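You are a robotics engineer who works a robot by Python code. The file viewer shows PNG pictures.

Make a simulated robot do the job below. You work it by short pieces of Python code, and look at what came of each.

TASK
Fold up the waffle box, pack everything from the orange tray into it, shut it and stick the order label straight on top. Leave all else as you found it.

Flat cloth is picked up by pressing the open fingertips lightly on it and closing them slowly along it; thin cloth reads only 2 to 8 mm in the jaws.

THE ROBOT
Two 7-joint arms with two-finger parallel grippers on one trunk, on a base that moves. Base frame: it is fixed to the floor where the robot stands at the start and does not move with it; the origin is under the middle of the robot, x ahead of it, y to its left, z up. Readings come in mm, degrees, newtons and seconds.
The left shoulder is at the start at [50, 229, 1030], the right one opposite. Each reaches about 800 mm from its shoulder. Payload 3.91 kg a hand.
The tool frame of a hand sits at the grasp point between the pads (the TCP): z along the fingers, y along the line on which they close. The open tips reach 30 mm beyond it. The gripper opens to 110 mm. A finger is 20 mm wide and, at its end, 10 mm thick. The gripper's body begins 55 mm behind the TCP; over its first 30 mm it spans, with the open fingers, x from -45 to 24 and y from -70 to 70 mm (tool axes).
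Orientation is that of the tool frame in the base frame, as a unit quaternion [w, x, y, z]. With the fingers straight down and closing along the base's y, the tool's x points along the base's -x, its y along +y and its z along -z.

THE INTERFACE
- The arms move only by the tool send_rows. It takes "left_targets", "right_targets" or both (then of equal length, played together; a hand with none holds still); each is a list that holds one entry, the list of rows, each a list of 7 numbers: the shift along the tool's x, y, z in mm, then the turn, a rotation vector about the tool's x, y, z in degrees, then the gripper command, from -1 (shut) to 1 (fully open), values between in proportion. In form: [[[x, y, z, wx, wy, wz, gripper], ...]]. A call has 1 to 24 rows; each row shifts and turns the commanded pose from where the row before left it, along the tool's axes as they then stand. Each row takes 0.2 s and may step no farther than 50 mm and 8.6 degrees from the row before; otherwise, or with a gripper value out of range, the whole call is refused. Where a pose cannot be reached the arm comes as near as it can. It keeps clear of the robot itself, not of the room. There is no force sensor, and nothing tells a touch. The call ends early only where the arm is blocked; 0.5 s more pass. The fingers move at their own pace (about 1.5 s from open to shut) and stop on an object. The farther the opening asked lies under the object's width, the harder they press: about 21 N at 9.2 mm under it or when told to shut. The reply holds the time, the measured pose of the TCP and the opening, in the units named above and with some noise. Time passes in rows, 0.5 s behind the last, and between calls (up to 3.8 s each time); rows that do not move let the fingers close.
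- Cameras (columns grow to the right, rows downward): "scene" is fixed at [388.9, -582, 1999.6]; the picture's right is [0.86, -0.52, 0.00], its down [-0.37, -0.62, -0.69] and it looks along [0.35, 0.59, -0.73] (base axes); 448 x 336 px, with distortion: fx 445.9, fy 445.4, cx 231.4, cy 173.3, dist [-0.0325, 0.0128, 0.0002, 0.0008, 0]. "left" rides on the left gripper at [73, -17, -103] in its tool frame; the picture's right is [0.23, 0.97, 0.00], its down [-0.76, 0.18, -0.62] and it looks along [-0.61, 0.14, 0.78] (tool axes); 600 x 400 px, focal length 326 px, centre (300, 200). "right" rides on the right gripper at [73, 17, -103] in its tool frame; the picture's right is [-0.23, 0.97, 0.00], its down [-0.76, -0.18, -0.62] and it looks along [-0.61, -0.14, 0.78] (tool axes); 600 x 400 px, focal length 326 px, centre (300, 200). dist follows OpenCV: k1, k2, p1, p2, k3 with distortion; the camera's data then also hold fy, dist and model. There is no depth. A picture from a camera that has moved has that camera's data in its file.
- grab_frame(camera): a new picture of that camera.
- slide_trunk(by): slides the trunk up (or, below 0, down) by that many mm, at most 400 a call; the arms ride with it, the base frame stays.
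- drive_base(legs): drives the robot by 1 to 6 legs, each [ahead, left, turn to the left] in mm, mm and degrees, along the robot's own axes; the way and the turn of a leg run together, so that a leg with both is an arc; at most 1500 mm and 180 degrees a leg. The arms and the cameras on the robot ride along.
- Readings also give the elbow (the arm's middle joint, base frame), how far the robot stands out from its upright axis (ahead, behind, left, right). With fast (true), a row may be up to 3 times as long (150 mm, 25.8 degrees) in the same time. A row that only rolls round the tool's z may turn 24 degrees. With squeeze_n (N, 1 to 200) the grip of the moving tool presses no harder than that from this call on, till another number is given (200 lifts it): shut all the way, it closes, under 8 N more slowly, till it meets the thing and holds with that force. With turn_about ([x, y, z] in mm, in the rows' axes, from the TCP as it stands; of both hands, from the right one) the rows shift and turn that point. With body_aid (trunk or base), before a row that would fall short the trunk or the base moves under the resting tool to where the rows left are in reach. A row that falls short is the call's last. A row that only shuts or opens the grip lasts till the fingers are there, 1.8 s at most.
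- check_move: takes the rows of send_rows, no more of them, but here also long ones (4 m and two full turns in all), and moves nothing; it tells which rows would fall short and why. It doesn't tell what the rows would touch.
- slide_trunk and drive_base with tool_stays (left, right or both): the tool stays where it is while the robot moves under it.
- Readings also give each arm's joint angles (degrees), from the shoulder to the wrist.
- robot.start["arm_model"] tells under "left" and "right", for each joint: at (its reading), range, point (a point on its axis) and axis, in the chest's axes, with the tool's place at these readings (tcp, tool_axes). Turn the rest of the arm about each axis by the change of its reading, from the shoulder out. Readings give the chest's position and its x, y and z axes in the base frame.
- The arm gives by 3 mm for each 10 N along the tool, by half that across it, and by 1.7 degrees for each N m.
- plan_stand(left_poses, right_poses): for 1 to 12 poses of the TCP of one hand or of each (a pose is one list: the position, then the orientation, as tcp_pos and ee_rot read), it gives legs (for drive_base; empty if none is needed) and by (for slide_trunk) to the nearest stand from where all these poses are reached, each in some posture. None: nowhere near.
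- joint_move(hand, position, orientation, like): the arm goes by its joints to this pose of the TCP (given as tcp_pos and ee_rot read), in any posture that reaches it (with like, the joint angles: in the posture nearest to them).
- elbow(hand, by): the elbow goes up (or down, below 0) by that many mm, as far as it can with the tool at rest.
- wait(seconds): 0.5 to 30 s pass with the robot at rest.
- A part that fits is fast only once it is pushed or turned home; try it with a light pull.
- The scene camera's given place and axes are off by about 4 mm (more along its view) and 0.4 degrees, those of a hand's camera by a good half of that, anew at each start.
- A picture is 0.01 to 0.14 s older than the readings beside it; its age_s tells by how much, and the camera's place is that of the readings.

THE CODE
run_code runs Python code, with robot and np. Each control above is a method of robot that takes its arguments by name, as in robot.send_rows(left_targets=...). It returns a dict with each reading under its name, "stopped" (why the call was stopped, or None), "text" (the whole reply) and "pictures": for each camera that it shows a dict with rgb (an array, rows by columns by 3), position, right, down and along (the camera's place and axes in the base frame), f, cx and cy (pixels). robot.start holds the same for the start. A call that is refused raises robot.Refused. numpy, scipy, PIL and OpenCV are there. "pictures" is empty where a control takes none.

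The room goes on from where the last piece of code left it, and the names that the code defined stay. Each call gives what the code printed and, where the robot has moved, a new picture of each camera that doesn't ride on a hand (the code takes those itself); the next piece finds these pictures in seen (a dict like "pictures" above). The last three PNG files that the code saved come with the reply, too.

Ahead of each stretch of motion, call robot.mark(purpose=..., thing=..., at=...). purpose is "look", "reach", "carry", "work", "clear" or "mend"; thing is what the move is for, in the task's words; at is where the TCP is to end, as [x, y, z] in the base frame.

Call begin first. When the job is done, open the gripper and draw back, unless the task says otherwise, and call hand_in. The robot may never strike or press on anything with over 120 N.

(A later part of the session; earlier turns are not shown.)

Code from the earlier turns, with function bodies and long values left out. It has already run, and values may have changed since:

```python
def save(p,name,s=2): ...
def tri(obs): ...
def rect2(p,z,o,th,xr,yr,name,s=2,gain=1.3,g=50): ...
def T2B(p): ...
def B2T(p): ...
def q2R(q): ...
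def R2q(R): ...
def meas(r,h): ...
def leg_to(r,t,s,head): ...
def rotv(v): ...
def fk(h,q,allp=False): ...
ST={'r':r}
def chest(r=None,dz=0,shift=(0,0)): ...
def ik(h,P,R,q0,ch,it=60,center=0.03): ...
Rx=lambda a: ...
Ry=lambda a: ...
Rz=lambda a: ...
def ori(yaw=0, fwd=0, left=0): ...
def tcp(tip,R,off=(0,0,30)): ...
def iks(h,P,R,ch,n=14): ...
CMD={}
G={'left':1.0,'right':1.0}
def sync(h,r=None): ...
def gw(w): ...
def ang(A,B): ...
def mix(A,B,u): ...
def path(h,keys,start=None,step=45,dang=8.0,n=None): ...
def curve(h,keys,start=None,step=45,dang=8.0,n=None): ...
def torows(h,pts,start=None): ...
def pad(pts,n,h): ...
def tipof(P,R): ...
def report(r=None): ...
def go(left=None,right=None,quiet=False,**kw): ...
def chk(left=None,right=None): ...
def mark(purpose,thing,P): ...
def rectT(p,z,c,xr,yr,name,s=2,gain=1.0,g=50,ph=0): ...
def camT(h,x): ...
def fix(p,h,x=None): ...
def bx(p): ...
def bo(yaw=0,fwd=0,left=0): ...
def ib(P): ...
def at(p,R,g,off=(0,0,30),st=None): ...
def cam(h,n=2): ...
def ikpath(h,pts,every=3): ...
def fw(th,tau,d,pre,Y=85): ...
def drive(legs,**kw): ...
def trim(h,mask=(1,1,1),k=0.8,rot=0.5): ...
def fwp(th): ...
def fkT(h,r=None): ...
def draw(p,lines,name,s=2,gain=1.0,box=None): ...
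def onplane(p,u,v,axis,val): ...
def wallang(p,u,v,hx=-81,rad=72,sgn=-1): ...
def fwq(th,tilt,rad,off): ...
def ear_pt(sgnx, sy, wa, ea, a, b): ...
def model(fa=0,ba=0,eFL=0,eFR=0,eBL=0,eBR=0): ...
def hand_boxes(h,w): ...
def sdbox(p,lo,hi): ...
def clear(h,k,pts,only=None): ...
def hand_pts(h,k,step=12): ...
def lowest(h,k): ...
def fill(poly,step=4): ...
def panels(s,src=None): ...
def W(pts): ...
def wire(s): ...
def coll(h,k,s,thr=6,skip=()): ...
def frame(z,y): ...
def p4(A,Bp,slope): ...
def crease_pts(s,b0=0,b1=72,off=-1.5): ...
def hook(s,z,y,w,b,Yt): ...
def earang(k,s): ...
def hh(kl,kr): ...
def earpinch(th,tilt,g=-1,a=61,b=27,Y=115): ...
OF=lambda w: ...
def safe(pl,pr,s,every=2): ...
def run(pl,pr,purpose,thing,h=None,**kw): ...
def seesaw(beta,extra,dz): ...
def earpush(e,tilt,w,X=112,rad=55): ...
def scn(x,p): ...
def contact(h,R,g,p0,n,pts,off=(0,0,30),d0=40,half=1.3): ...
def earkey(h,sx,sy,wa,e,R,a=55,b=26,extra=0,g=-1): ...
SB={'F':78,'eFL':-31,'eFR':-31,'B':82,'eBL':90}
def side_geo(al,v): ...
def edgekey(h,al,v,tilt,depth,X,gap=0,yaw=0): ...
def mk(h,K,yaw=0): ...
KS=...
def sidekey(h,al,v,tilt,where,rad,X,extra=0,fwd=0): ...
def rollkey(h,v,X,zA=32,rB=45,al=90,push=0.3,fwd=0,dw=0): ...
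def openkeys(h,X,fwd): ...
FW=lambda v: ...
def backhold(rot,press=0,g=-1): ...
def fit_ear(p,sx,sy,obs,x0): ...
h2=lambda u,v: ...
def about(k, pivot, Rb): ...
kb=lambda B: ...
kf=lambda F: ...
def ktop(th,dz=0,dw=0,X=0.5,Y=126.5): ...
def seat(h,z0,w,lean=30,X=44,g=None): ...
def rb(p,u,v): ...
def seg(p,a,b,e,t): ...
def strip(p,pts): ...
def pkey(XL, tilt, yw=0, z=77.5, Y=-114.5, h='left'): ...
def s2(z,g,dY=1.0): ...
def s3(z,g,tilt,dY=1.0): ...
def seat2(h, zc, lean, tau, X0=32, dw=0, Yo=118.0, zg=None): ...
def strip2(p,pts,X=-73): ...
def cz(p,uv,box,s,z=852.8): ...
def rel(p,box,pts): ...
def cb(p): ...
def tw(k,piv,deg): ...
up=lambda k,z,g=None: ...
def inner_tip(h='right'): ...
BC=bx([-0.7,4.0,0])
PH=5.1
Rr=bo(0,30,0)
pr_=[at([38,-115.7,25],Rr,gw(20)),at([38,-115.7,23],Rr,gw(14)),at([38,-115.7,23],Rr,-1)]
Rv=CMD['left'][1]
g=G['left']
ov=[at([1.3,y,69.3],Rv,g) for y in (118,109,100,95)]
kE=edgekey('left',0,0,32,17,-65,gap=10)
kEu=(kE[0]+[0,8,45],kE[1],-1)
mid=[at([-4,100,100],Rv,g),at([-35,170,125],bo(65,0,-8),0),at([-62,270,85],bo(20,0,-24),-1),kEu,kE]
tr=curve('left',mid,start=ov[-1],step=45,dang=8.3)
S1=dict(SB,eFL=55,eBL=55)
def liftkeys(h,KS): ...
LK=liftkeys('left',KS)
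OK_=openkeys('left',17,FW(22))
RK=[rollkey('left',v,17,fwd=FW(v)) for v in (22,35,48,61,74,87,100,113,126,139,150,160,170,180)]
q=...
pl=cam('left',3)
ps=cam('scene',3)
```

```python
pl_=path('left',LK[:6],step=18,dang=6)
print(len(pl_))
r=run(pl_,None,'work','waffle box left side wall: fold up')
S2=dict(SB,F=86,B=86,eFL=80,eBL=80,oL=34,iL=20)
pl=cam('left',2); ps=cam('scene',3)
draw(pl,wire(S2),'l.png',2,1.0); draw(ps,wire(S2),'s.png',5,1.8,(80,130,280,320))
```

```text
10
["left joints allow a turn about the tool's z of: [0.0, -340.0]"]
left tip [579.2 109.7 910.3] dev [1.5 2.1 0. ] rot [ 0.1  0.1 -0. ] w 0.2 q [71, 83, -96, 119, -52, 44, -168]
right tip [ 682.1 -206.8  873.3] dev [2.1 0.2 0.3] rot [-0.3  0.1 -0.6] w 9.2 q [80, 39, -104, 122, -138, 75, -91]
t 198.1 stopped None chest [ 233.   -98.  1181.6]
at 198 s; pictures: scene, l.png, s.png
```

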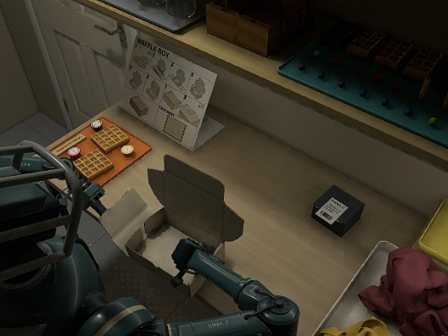

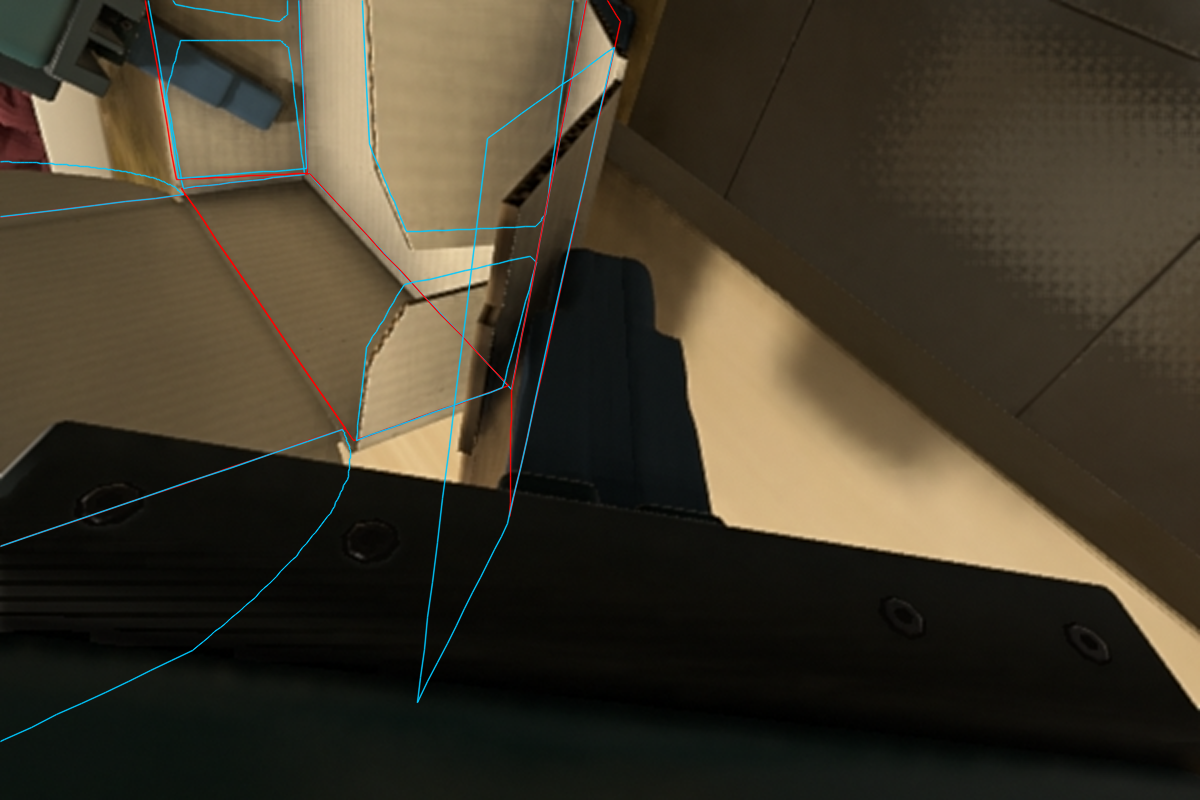

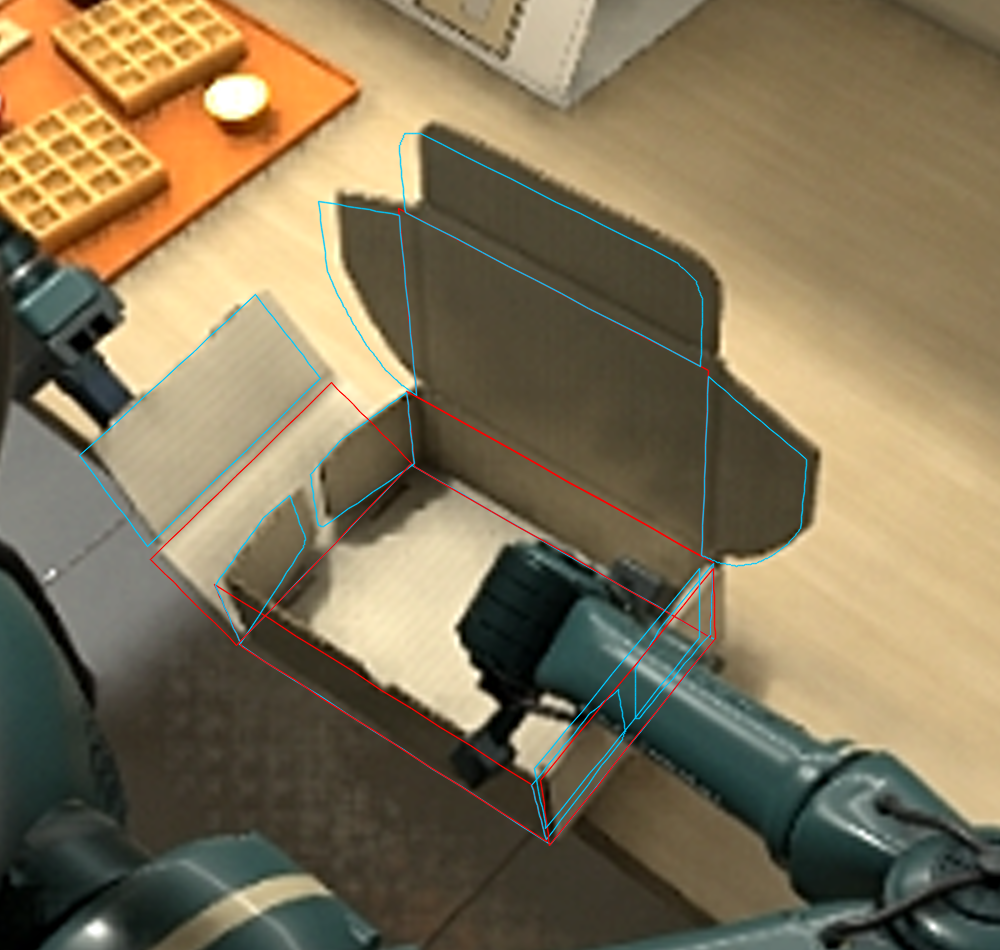

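```python
KS2=[(43,12,58,'i',4,-17),(53,4,66,'o',68,2),(60,1,70,'o',67,11),(68,0,74,'o',66,17),(78,0,78,'o',65,17),(88,0,80,'o',65,15)]
LK2=liftkeys('left',KS2)
pl_=path('left',LK2,step=20,dang=6.5)
print(len(pl_))
r=run(pl_,None,'work','waffle box left side wall: fold up')
S2=dict(SB,F=87,B=86,eFL=89,eBL=89,oL=88,iL=5)
pl=cam('left',2); ps=cam('scene',3)
draw(pl,wire(S2),'l.png',2,1.0); draw(ps,wire(S2),'s.png',5,1.8,(80,130,280,320))
```

```text
8
["left joints allow a turn about the tool's z of: [0.0, -360.0]"]
left tip [636.   30.2 914.7] dev [ 0.1  0.8 -1.5] rot [ 0.3 -0.1 -0.1] w 0.2 q [7, 42, -17, 100, -61, 67, -172]
right tip [ 681.1 -205.2  873. ] dev [1.1 1.8 0. ] rot [-0.2  0.2 -0.8] w 9.2 q [80, 39, -104, 122, -138, 75, -90]
t 200.3 stopped None chest [ 233.   -98.  1182.7]
at 200 s; pictures: scene, l.png, s.png
```

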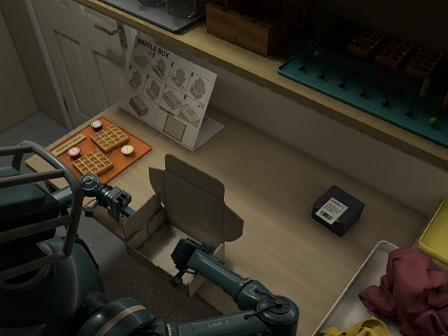

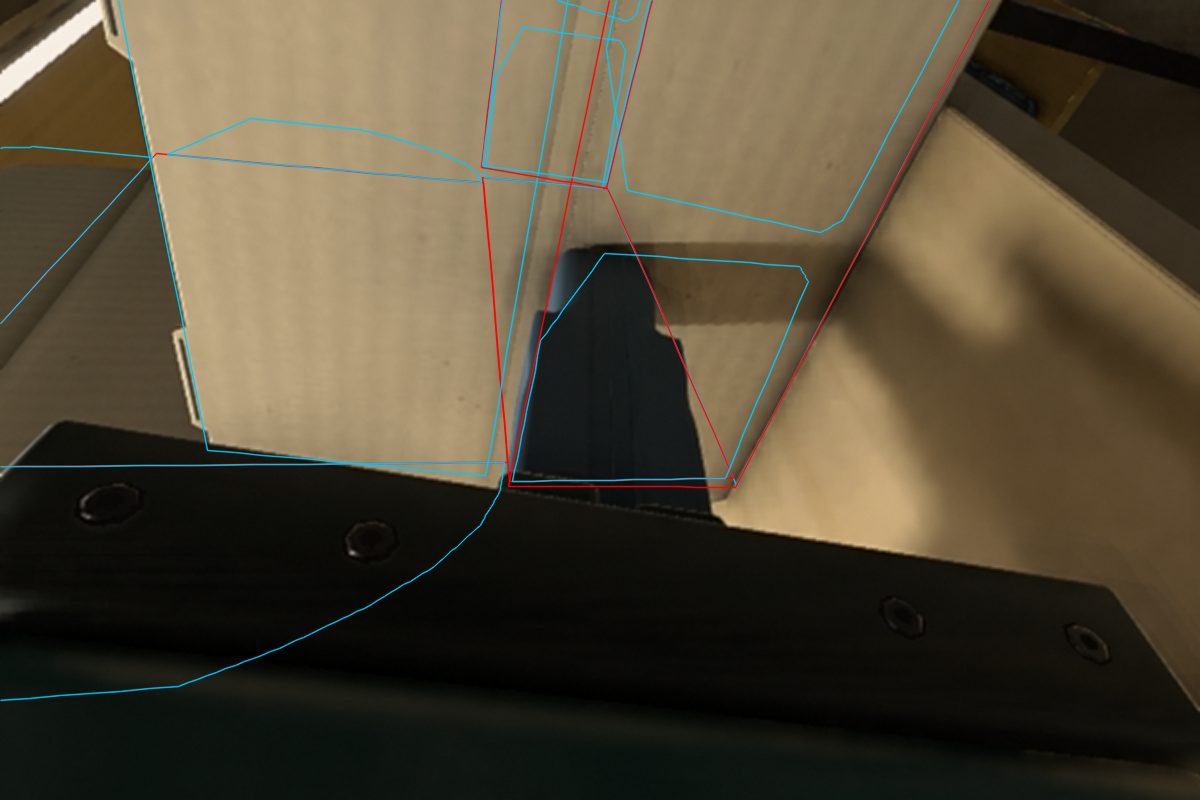

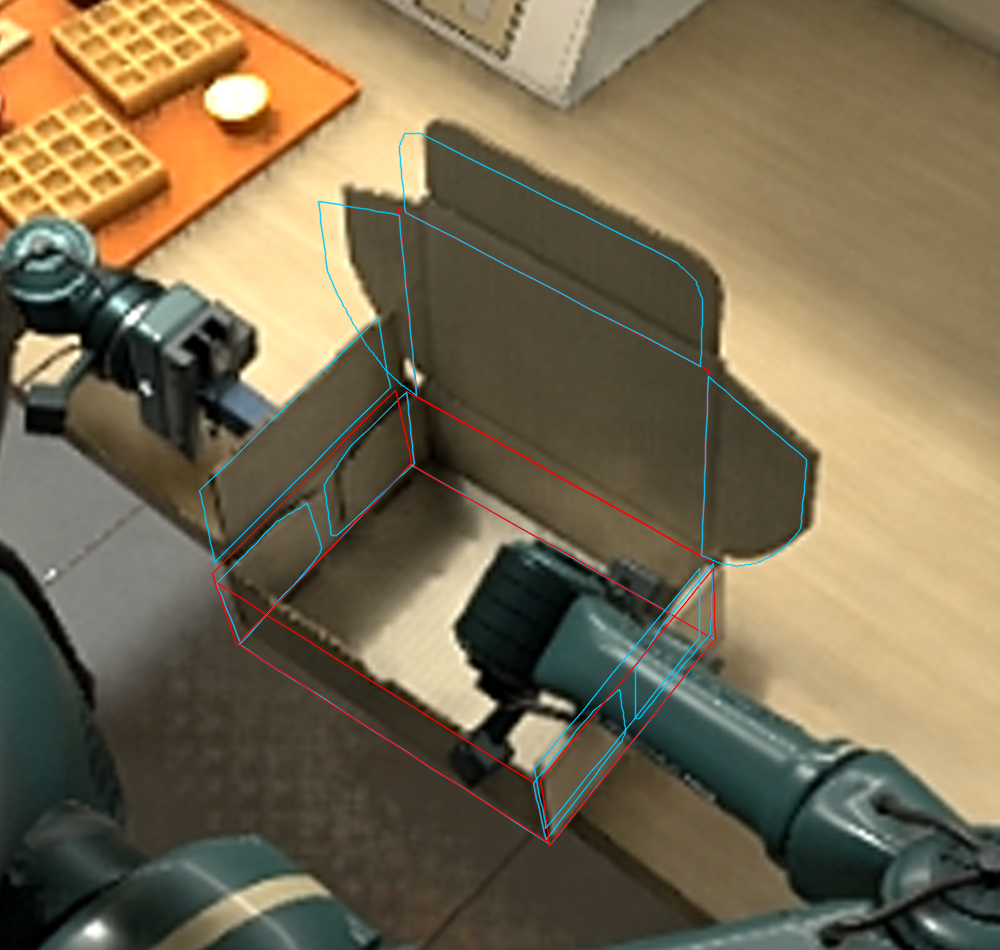

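```python
for uv in [(990,30),(947,110),(860,272),(760,440),(724,500)]: print('foot',onplane(pl,*h2(*uv),2,0.8).round(1))
for n,uv in dict(top1=(122,50),top2=(178,328),corner=(208,442),tabA=(173,331),tabB=(193,425),tab0=(107,40)).items(): print(n,onplane(pl,*h2(*uv),2,151).round(1))
for n,uv in dict(h1a=(612,0),h1b=(582,180),h2a=(572,0),h2b=(535,230)).items(): print(n,onplane(pl,*h2(*uv),1,121.5).round(1))
save(pl,'l.png')
pr=cam('right',2); save(pr,'r.png')
for h in('left','right'):
    P,R=meas(ST['r'],h); print(h,ib(tipof(P,R)).round(1))
```

```text
foot [-51.2 121.7   0.8]
foot [-36.3 121.6   0.8]
foot [  1.7 121.5   0.8]
foot [ 61.9 117.3   0.8]
foot [ 91.7 115.1   0.8]
top1 [-17.8 120.1 151. ]
top2 [ 36.4 120.3 151. ]
corner [ 73.9 116.2 151. ]
tabA [ 35.3 123.  151. ]
tabB [ 62.  122.8 151. ]
tab0 [-20.2 124.8 151. ]
h1a [-41.  121.5  74.2]
h1b [ -9.5 121.5  72.6]
h2a [-39.6 121.5  80.9]
h2b [  2.6 121.5  80.1]
left [ 15.2 124.1  64.7]
right [  39.1 -114.3   23. ]
at 200 s; pictures: l.png, r.png
```

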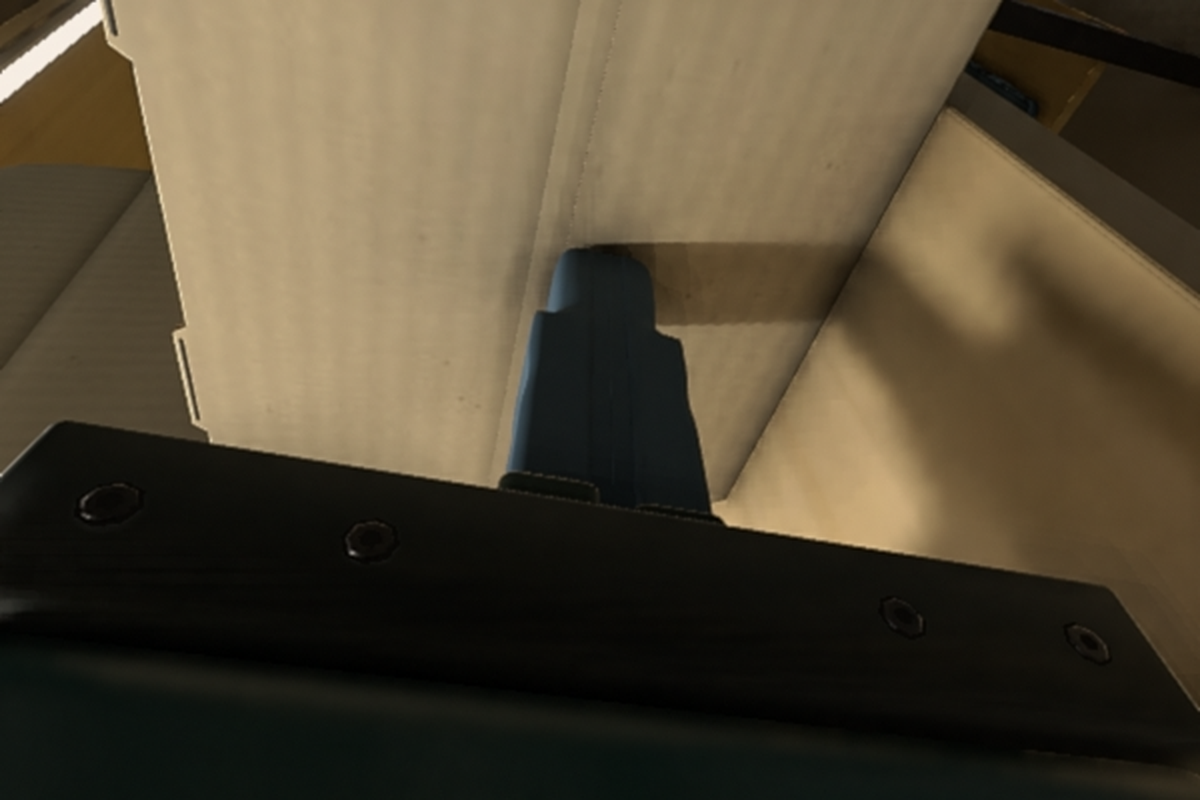

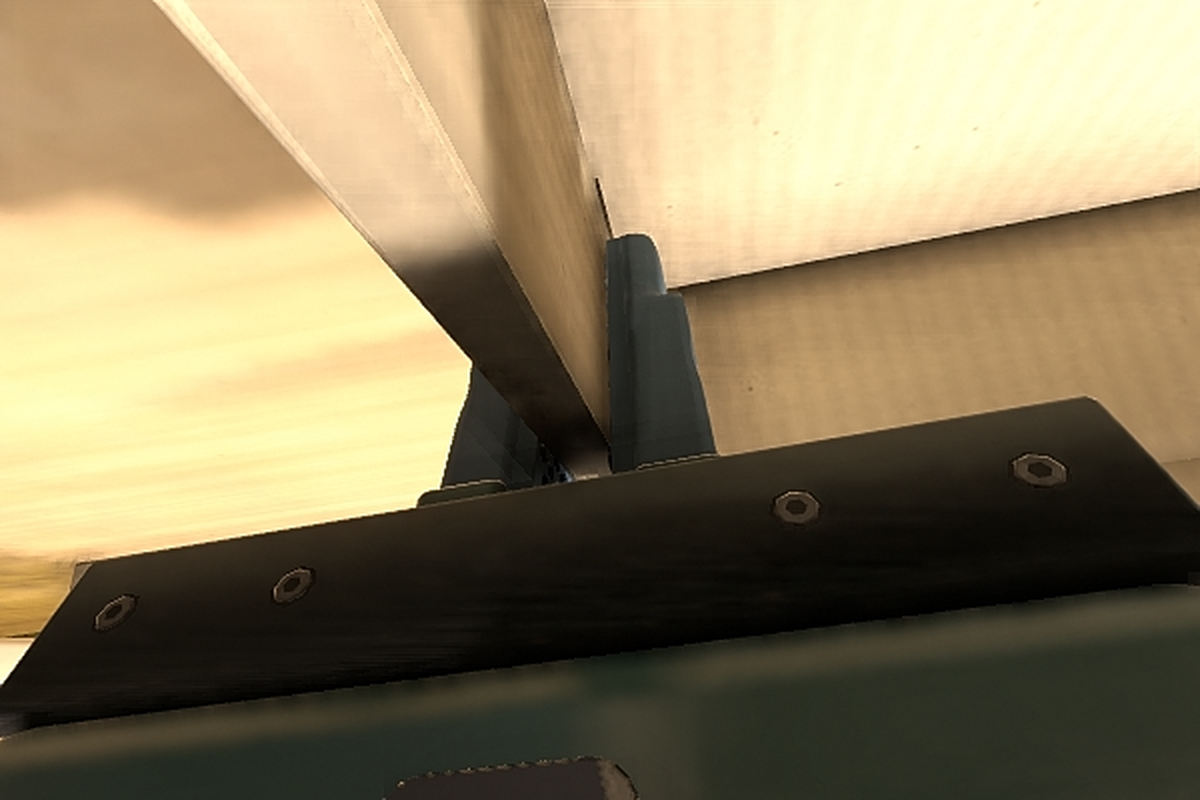

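```python
def rebox(dX=0,dY=0,dph=0,piv=(0,0)):
    global BC,PH
    c=np.array([piv[0],piv[1],0.]); o=c+Rz(dph)@(-c)+[dX,dY,0]; BC=bx(o); PH=PH+dph; print('BC',BC.round(1),'PH',round(PH,2))
for uv in [(152,0),(330,200),(470,360)]: print('outer',onplane(pr,*h2(*uv),2,73.3).round(1))
for uv in [(545,0),(595,178)]: print('foot',onplane(pr,*h2(*uv),2,2.8).round(1))
for uv in [(680,287),(1198,188)]: print('back',onplane(pr,*h2(*uv),2,2.8).round(1))
rebox(0,0.3,-2.3,(25,-115))
for uv in [(947,110),(760,440),(724,500)]: print('foot',onplane(pl,*h2(*uv),2,0.8).round(1))
for h in('left','right'):
    P,R=meas(ST['r'],h); print(h,ib(tipof(P,R)).round(1))
XR=10
OK_=openkeys('left',XR,FW(22))
RK=[rollkey('left',v,XR,fwd=FW(v)) for v in (22,35,48,61,74,87,100,113,126,139,150,160,170,180)]
for k in [(*CMD['left'],G['left'])]+OK_+RK[:1]:
    R=k[1]; w=(k[2]+1)*55; print(ib(k[0]+R@np.array([0,w/2,30])).round(1),ib(k[0]+R@np.array([0,-w/2,30])).round(1),coll('left',k,S2,8))
for k,v in zip(RK,(22,35,48,61,74,87,100,113,126,139,150,160,170,180)):
    print(v,coll('left',k,dict(S2,oL=90,iL=v),8,skip=('oL','iL','eFL','eBL')))
```

```text
outer [ -69.9 -115.8   73.3]
outer [ -55.5 -116.2   73.3]
outer [ -29.7 -117.2   73.3]
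foot [ -13.6 -108.1    2.8]
foot [  30.1 -109.5    2.8]
back [ 84.4 -95.5   2.8]
back [89.2 45.6  2.8]
BC [636.4 -93.2 850. ] PH 2.8
foot [-45.7 118.7   0.8]
foot [ 52.5 118.3   0.8]
foot [ 82.4 117.3   0.8]
left [  5.6 123.3  64.7]
right [  39.1 -114.    23. ]
[  5.5 122.5  66.4] [  5.5 122.5  66.4] {'eFL': {'f+': 7.0}, 'eBL': {'f+': 6.7, 'f-': 6.7}, 'oL': {'f+': 2.1, 'f-': 0.1}, 'iL': {'f-': 5.2}}
[  9.1 125.4  61. ] [  9.1 122.7  74.7] {'oL': {'f+': 3.0, 'f-': -0.2}, 'iL': {'f-': -1.6}}
[  9.1 126.4  55.9] [  9.1 121.   83.4] {'oL': {'f+': 4.3}, 'iL': {'f-': -2.3}}
[  9.1 125.4  50.9] [  9.1 117.3  92.1] {'oL': {'f+': 3.3}, 'iL': {'f-': -4.2}}
[  9.1 123.9  45.9] [  9.1 113.1 100.8] {'eFL': {'f+': 7.4}, 'eBL': {'f+': 6.6}, 'oL': {'f+': 2.1}, 'iL': {'f-': -3.3}}
[  9.1 122.6  40.8] [  9.1 109.1 109.5] {'eFL': {'f+': 6.5}, 'eBL': {'f+': 5.2}, 'oL': {'f+': 1.5}, 'iL': {'f-': -4.1}}
[  9.1 122.1  36.5] [  9.1 106.3 117. ] {'eFL': {'f+': 6.0}, 'eBL': {'f+': 4.7}, 'oL': {'f+': 1.3}, 'iL': {'f-': -4.0}}
[  9.1 121.9  32.6] [  9.1 103.9 124.1] {'eFL': {'f+': 5.7}, 'eBL': {'f+': 4.4}, 'oL': {'f+': 1.2}, 'iL': {'f-': -3.6}}
22 {}
35 {}
48 {}
61 {}
74 {}
87 {}
100 {}
113 {}
126 {}
139 {}
150 {}
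160 {}
170 {}
180 {}
at 200 s; pictures: none, as the robot has not moved
```

```python
XR=7
OK_=openkeys('left',XR,FW(22))
VV=(22,31,40,49,58,67,76,85,94,103,112)
RK=[rollkey('left',v,XR,fwd=FW(v)) for v in VV]
pl_=path('left',OK_+RK,step=25,dang=8.4); print(len(pl_))
r=run(pl_,None,'work','waffle box left side wall: roll over')
S2=dict(SB,F=87,B=86,eFL=90,eBL=90,oL=90,iL=112)
pl=cam('left',2); ps=cam('scene',3)
draw(pl,wire(S2),'l.png',2,1.0); draw(ps,wire(S2),'s.png',5,1.8,(80,130,280,320))
```

```text
18
["left joints allow a turn about the tool's z of: [50.0, -320.0]"]
left tip [638.7   3.1 898.8] dev [-0.   1.1  0.5] rot [ 0.  -0.4 -0.1] w 57.9 q [32, 44, -41, 122, -115, 77, -120]
right tip [ 680.  -206.8  873.4] dev [ 0.  -0.2  0.4] rot [ 0.   0.2 -0. ] w 9.0 q [80, 39, -104, 122, -138, 75, -91]
t 204.3 stopped None chest [ 233.   -98.2 1182.7]
at 204 s; pictures: scene, l.png, s.png
```

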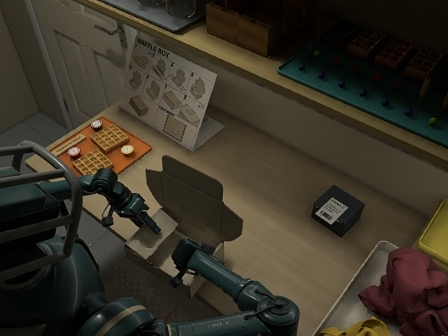

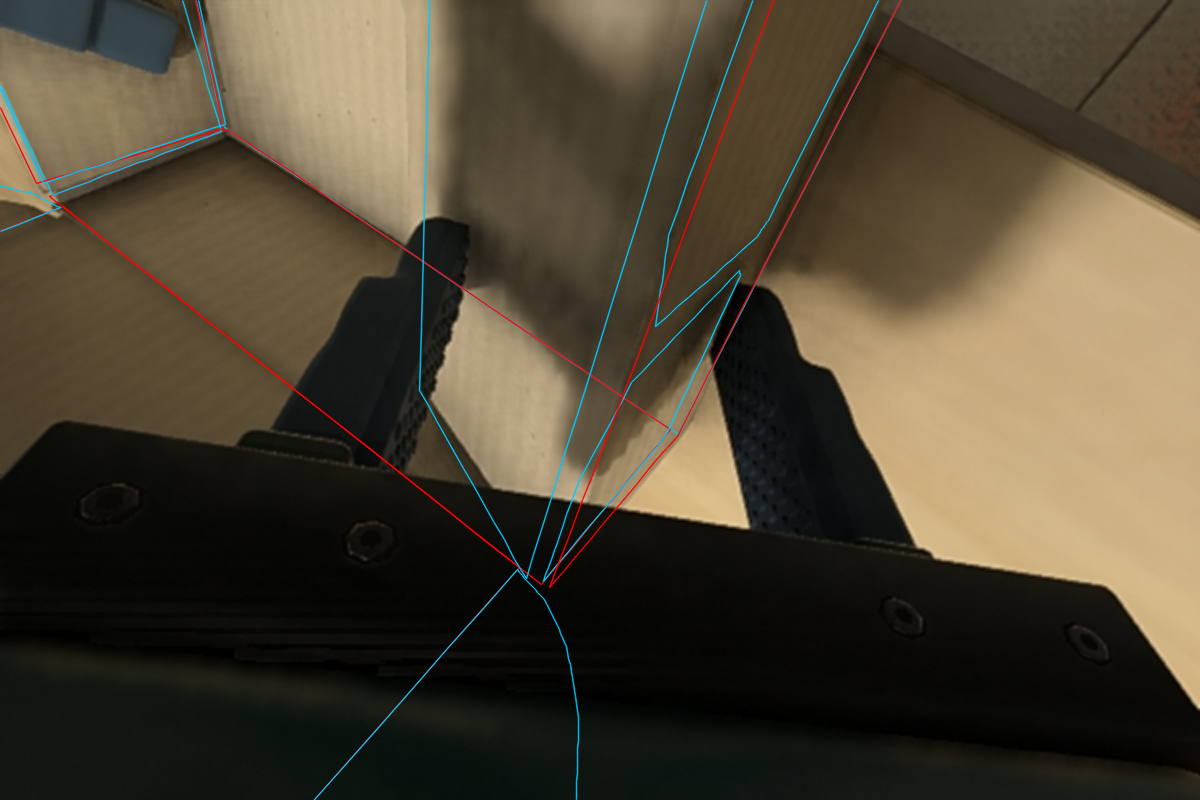

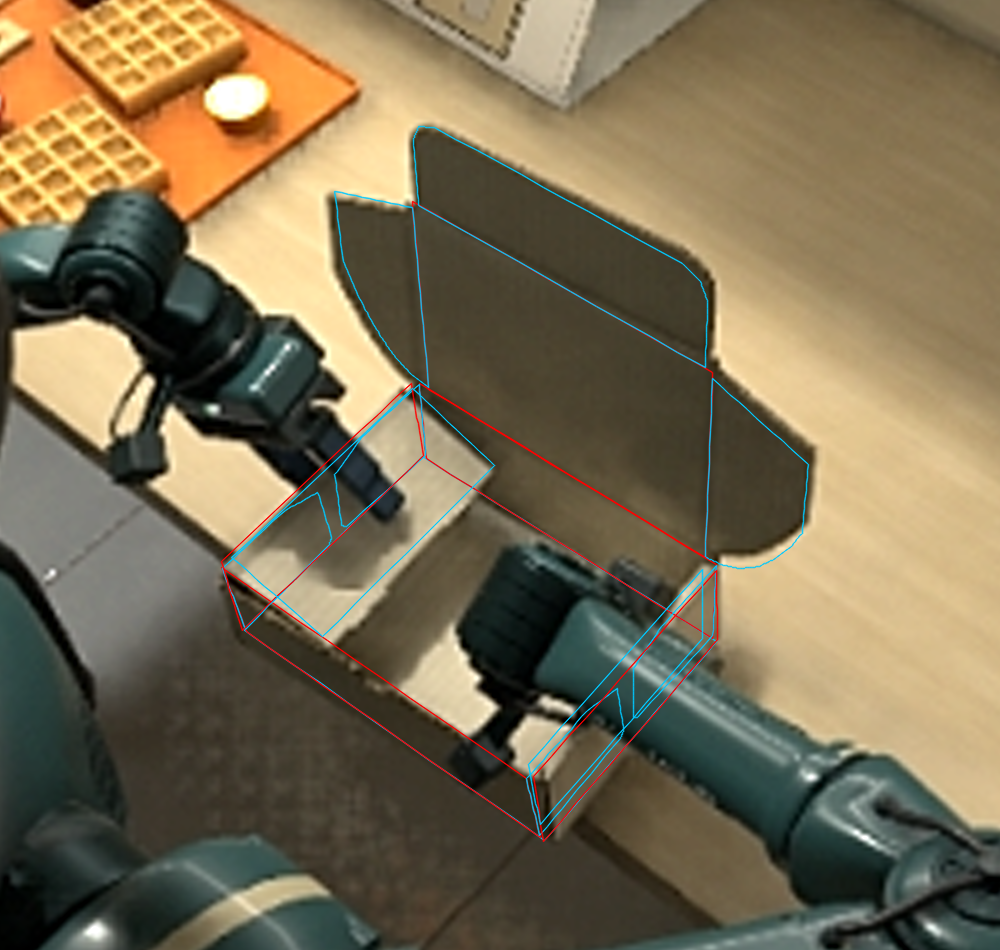

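```python
RK=[rollkey('left',v,XR,fwd=FW(v)) for v in (121,130,139,148,156,164,172,180)]
def moved(k,BCn,PHn,dz=0):
    Q=Rz(PHn-PH); return (np.array(BCn,float)+[0,0,dz]+Q@(k[0]-BC),Q@k[1],k[2])
for BCn in ([692,40,850],[692,0,850]):
  print(BCn)
  for h,ks in(('left',[RK[-1],seat2('left',78,40,15,X0=28)]),('right',[(*CMD['right'],-1)])):
    q=ST['r'][h+'_joint angles']
    for k in ks:
        km=moved(k,BCn,0); q,e,m=ik(h,km[0],km[1],q,chest(),60); print(h,tipof(km[0],km[1]).round(0),q.round(0),round(e,1),m.min().round(0))
pl_=path('left',RK,step=25,dang=8.4); print(len(pl_))
pl_+= [(pl_[-1][0],pl_[-1][1],gw(5))]
r=run(pl_,None,'work','waffle box left side wall: roll over')
S2=dict(SB,F=87,B=86,eFL=90,eBL=90,oL=90,iL=180)
pl=cam('left',2); ps=cam('scene',3)
draw(pl,wire(S2),'l.png',2,1.0); draw(ps,wire(S2),'s.png',5,1.8,(80,130,280,320))
```

```text
[692, 40, 850]
left [699. 154. 882.] [  82.   53.  -94.  103. -101.   78. -129.] 0.0 37.0
left [720. 159. 877.] [  76.   56. -104.  122. -155.   76. -103.] 0.0 9.0
right [730. -75. 873.] [  88.   10. -109.   97. -127.   71.  -83.] 0.0 33.0
[692, 0, 850]
left [699. 114. 882.] [  83.   48.  -96.  103. -101.   78. -123.] 0.0 37.0
left [720. 119. 877.] [  82.   47. -110.  121. -152.   79.  -96.] 0.0 12.0
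right [ 730. -115.  873.] [  87.   18. -109.  103. -129.   71.  -85.] 0.0 35.0
8
["left joints allow a turn about the tool's z of: [70.0, -290.0]"]
left tip [638.7  18.  883.8] dev [ 0.8 -2.7  1.8] rot [-1.3 -0.2  0.3] w 21.5 q [55, 34, -65, 114, -119, 102, -108]
right tip [ 679.5 -202.7  872.7] dev [-0.5  4.  -0.2] rot [ 0.1  0.3 -0.1] w 9.0 q [80, 38, -104, 122, -138, 75, -91]
t 206.3 stopped None chest [ 232.5  -98.4 1183.7]
at 206 s; pictures: scene, l.png, s.png
```

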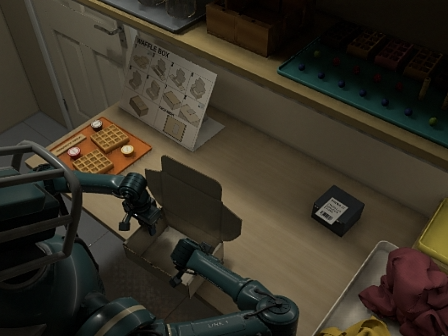

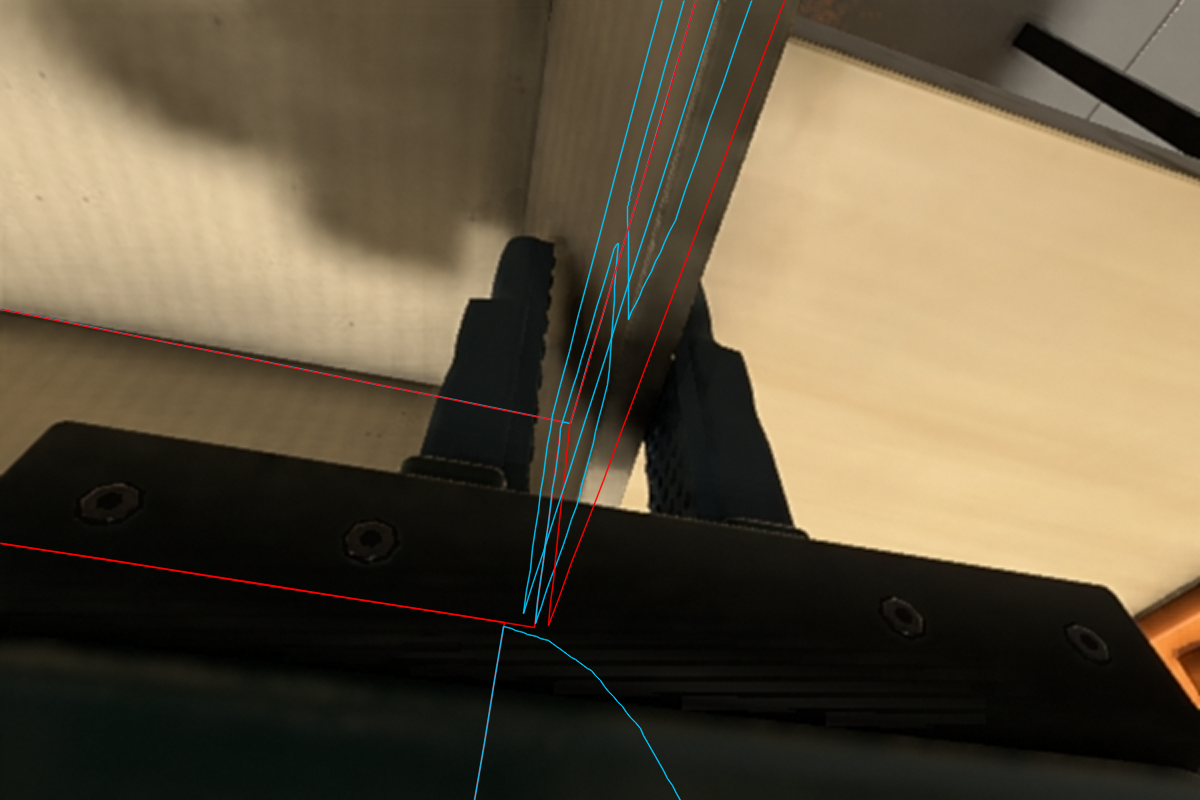

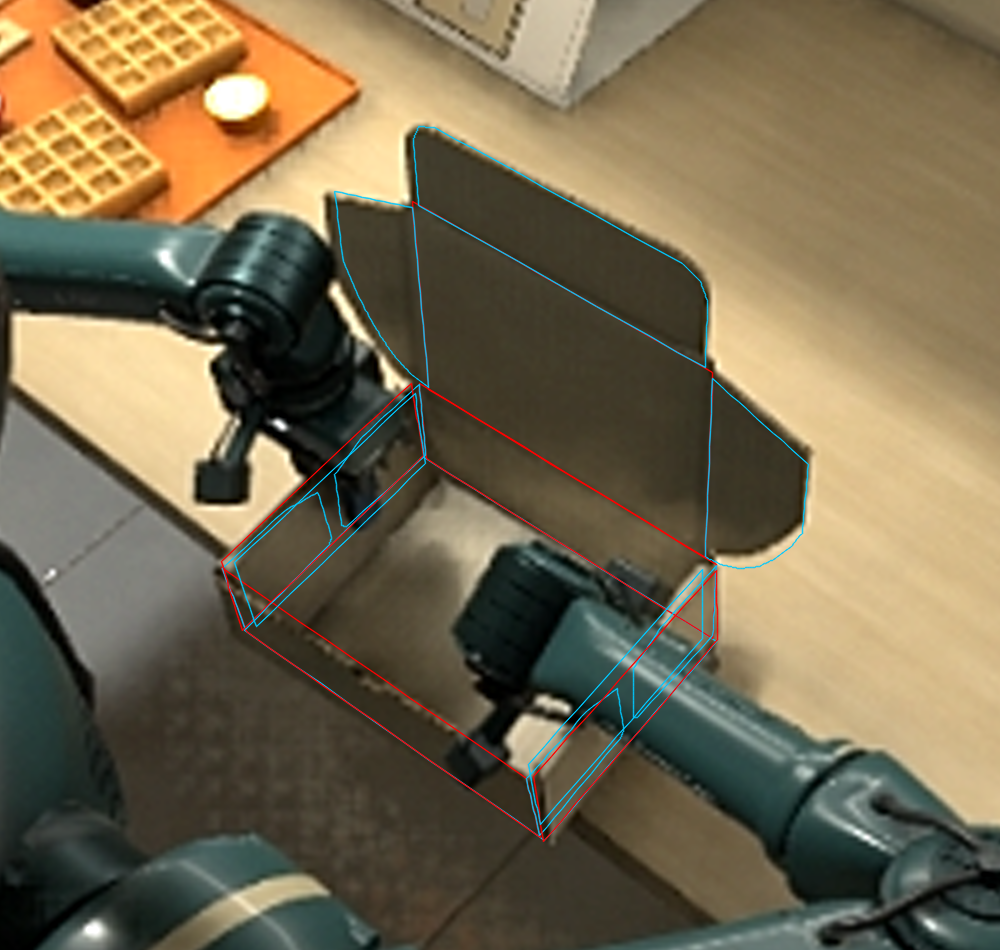

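```python
Pm,Rm=meas(ST['r'],'left'); kL=(Pm+[0,-4.5,-0.5],mix(CMD['left'][1],Rm,0.6),G['left']); kR=(*CMD['right'],-1)
BCn=np.array([692.,30,850]); fr=[0,0.08,0.26,0.5,0.74,0.92,1,1]; dz=[1,4,5,5,5,4,1.5,0]
pl_=[moved(kL,BC+(BCn-BC)*f,PH*(1-f),z) for f,z in zip(fr,dz)]; pr_=[moved(kR,BC+(BCn-BC)*f,PH*(1-f),z) for f,z in zip(fr,dz)]
r=run(pl_,pr_,'carry','waffle box')
if r is not None: BC=BCn; PH=0.0
pl=cam('left',2); pr=cam('right',2); ps=cam('scene',3)
draw(pl,wire(S2),'l.png',2,1.0); draw(pr,wire(S2),'r.png',2,1.0); draw(ps,wire(S2),'s.png',5,1.8,(70,100,270,290))
```

```text
["left joints allow a turn about the tool's z of: [40.0, -320.0]", "right joints allow a turn about the tool's z of: [290.0, -110.0]"]
left tip [698.9 138.  884.5] dev [-0.4  1.4  1.2] rot [-0.4  0.2  0.7] w 21.1 q [56, 48, -61, 103, -113, 94, -131]
right tip [730.9 -85.4 872.6] dev [ 0.9  0.2 -0.4] rot [-0.3  0.1  0.1] w 9.0 q [79, 14, -100, 98, -132, 78, -90]
t 208.4 stopped None chest [ 232.6  -98.4 1183.8]
at 208 s; pictures: scene, l.png, r.png, s.png
```

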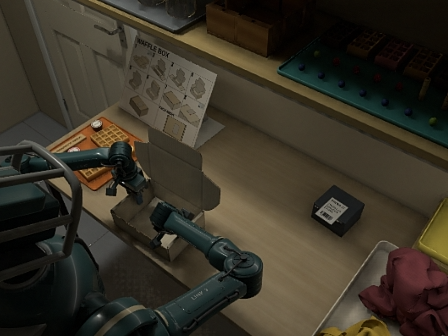

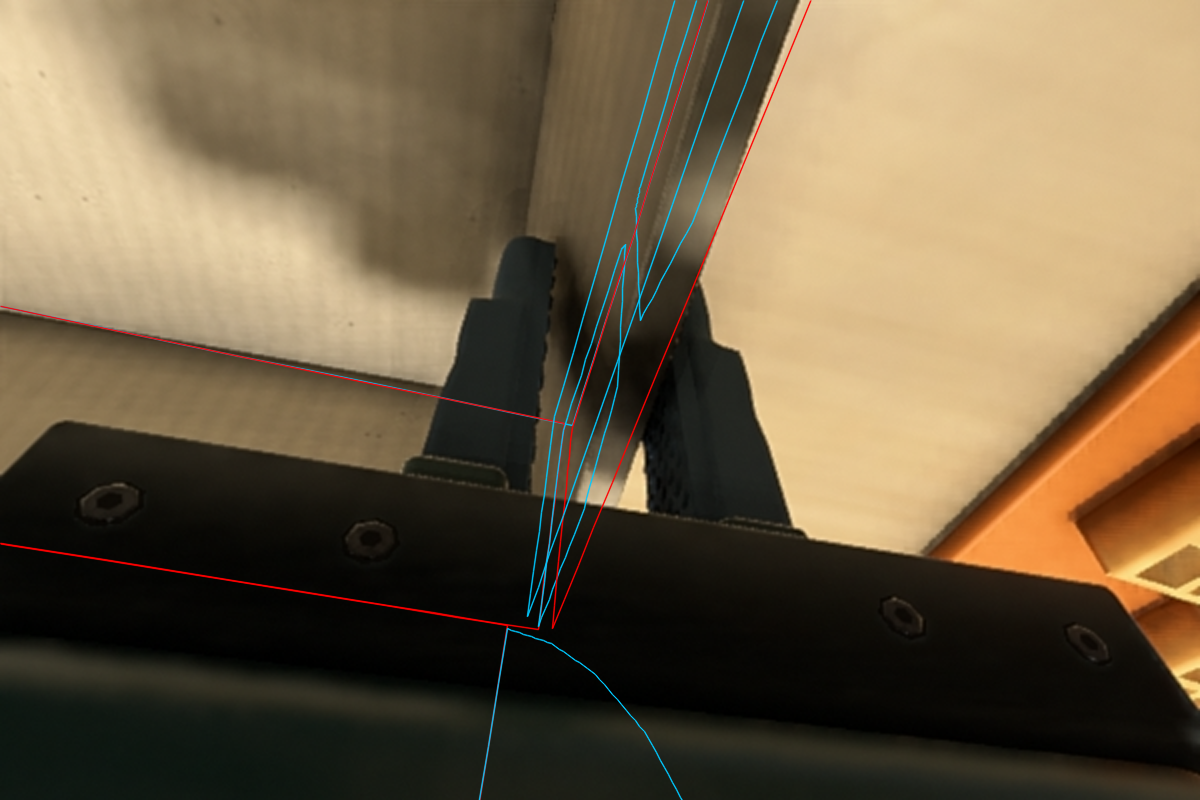

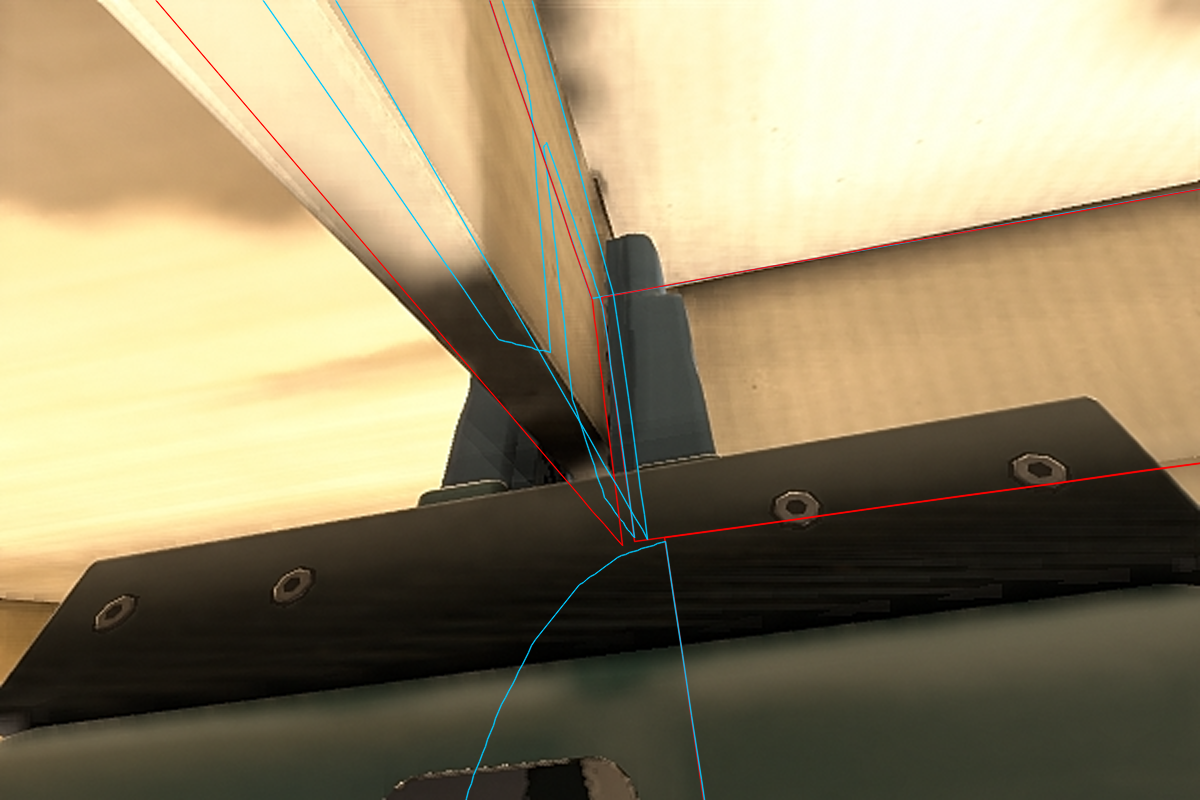

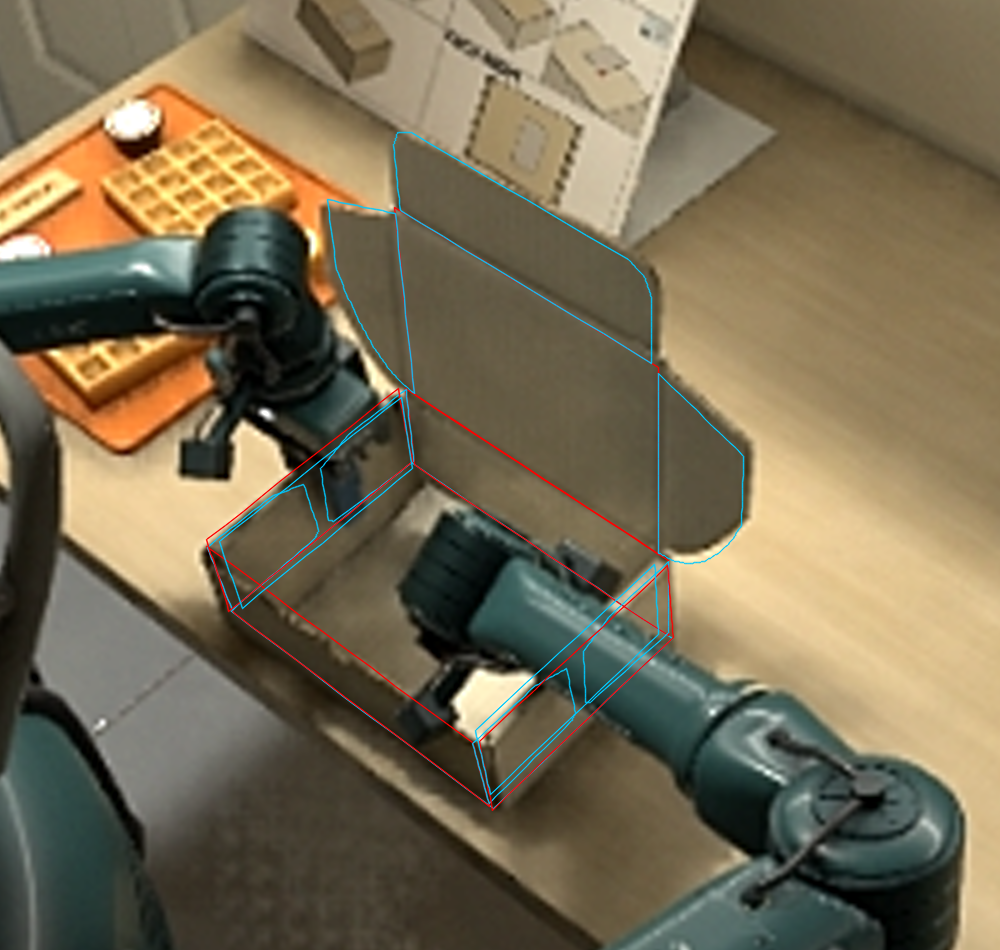

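```python
rebox(0,0.4,1.5,(25,-115))
def strad(h,X,zt,lean,tau,w,Yo=119.3,g=None):
    # outer pad on the wall's top outer edge; zt: height of the outer fingertip's middle
    sy=1 if h=='left' else -1; R=bo(0,lean,sy*tau)
    return at([X,sy*(Yo+(73.3-zt)*np.tan(np.radians(tau))),zt],R,gw(w) if g is None else g,(0,sy*w/2,30))
def palmz(k,h='left'):
    P,R=k[:2]; sy=1 if h=='left' else -1; a=ib(P+R@np.array([24,0,-55])); d=(Rz(-PH)@R)[:,1]; s=(sy*111.5-a[1])/d[1]; return (a+s*d).round(1)
P,R=meas(ST['r'],'left'); print(ib(P+R@np.array([0,10.55,30])).round(1),ib(P+R@np.array([0,-10.55,30])).round(1))
TK=[]
for f in (0.17,0.36,0.55,0.73,0.88,1):
    lean=4+36*f; tau=12*f; zt=34.5-2.5*f; X=9+19*f
    # width at which the inner fingertip's lower corner meets the inner wall swung in by 18 degrees
    for w in np.arange(18,50,0.1):
        k=strad('left',X,zt,lean,tau,w); c=ib(k[0]+k[1]@np.array([10,-w/2,30]))
        if c[1]<110.2-(72.5-c[2])*np.tan(np.radians(18)): break
    k=strad('left',X,zt,lean,tau,w+1); TK.append(k)
    print(round(w,1),c.round(1),palmz(k),coll('left',k,S2,10,skip=('oL','iL','eFL','eBL')),round(hh(k,(*CMD['right'],-1))))
kf=strad('left',28,26,40,12,20); print(palmz(kf),coll('left',kf,S2,12,skip=('oL','iL','eFL','eBL')),lowest('left',kf),round(hh(kf,(*CMD['right'],-1))))
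print(ikpath('left',TK+[kf],1))
```

```text
BC [689.   29.7 850. ] PH 1.5
[ 12.9 118.5  34.3] [12.6 97.4 34.7]
24.0 [ 2.4 96.8 31.5] [-26.3 111.5 113.3] {} 80
26.7 [ 6.3 95.9 28.7] [-31.9 111.5 107.3] {} 75
29.7 [10.3 94.9 25.7] [-36.8 111.5 100.2] {} 70
32.7 [14.2 94.  22.7] [-40.7 111.5  92.5] {} 66
35.5 [17.6 93.1 20.1] [-43.4 111.5  85.4] {} 63
37.8 [20.3 92.4 17.9] [-45.  111.5  79.3] {} 61
[-45.  111.5  73. ] {'F': {'wrist': 11.6, 'cam': 11.6}} {'f+': 19.7, 'f-': 13.5, 'body': 58.0, 'wrist': 83.7, 'cam': 48.5, 'brk': 86.1} 71
(np.float64(9.2), array([  75.,   55., -103.,  123., -155.,   76., -100.]))
at 208 s; pictures: none, as the robot has not moved
```

```python
TK=[]
for f,w in zip((0.0,0.17,0.36,0.55,0.73,0.88,1),(24,26,28,31,33.5,36,38.5)):
    TK.append(strad('left',13+15*f,34.3-2.3*f,4+36*f,12*f,w))
CL=[strad('left',28,32,40,12,w,g=gw(g)) for w,g in((33,35),(27,29),(22,23),(19.5,18),(19.5,14.5))]
r=run(path('left',TK,step=30,dang=8.4)+CL,None,'work','waffle box left side wall: tabs into their slots')
print(inner_tip('left'), palmz(meas(ST['r'],'left')))
pl=cam('left',3); save(pl,'l.png'); ps=cam('scene',2); draw(ps,wire(S2),'s.png',5,1.8,(70,100,270,290))
```

```text
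["left joints allow a turn about the tool's z of: [100.0, -300.0]"]
left tip [713.8 148.9 880.3] dev [-0.2  0.5  0.3] rot [-0.9 -0.1 -0.5] w 18.9 q [49, 55, -71, 124, -159, 82, -115]
right tip [729.8 -84.  873.9] dev [-0.2  1.4  0.9] rot [ 0.1  0.1 -0.1] w 9.0 q [79, 14, -100, 98, -133, 78, -89]
t 211.2 stopped None chest [ 232.5  -98.3 1183.7]
(array([ 20.2, 110.5,  22.1]), array([-45.2, 113. ,  79.7])) [-45.2 111.5  79.4]
at 211 s; pictures: scene, l.png, s.png
```

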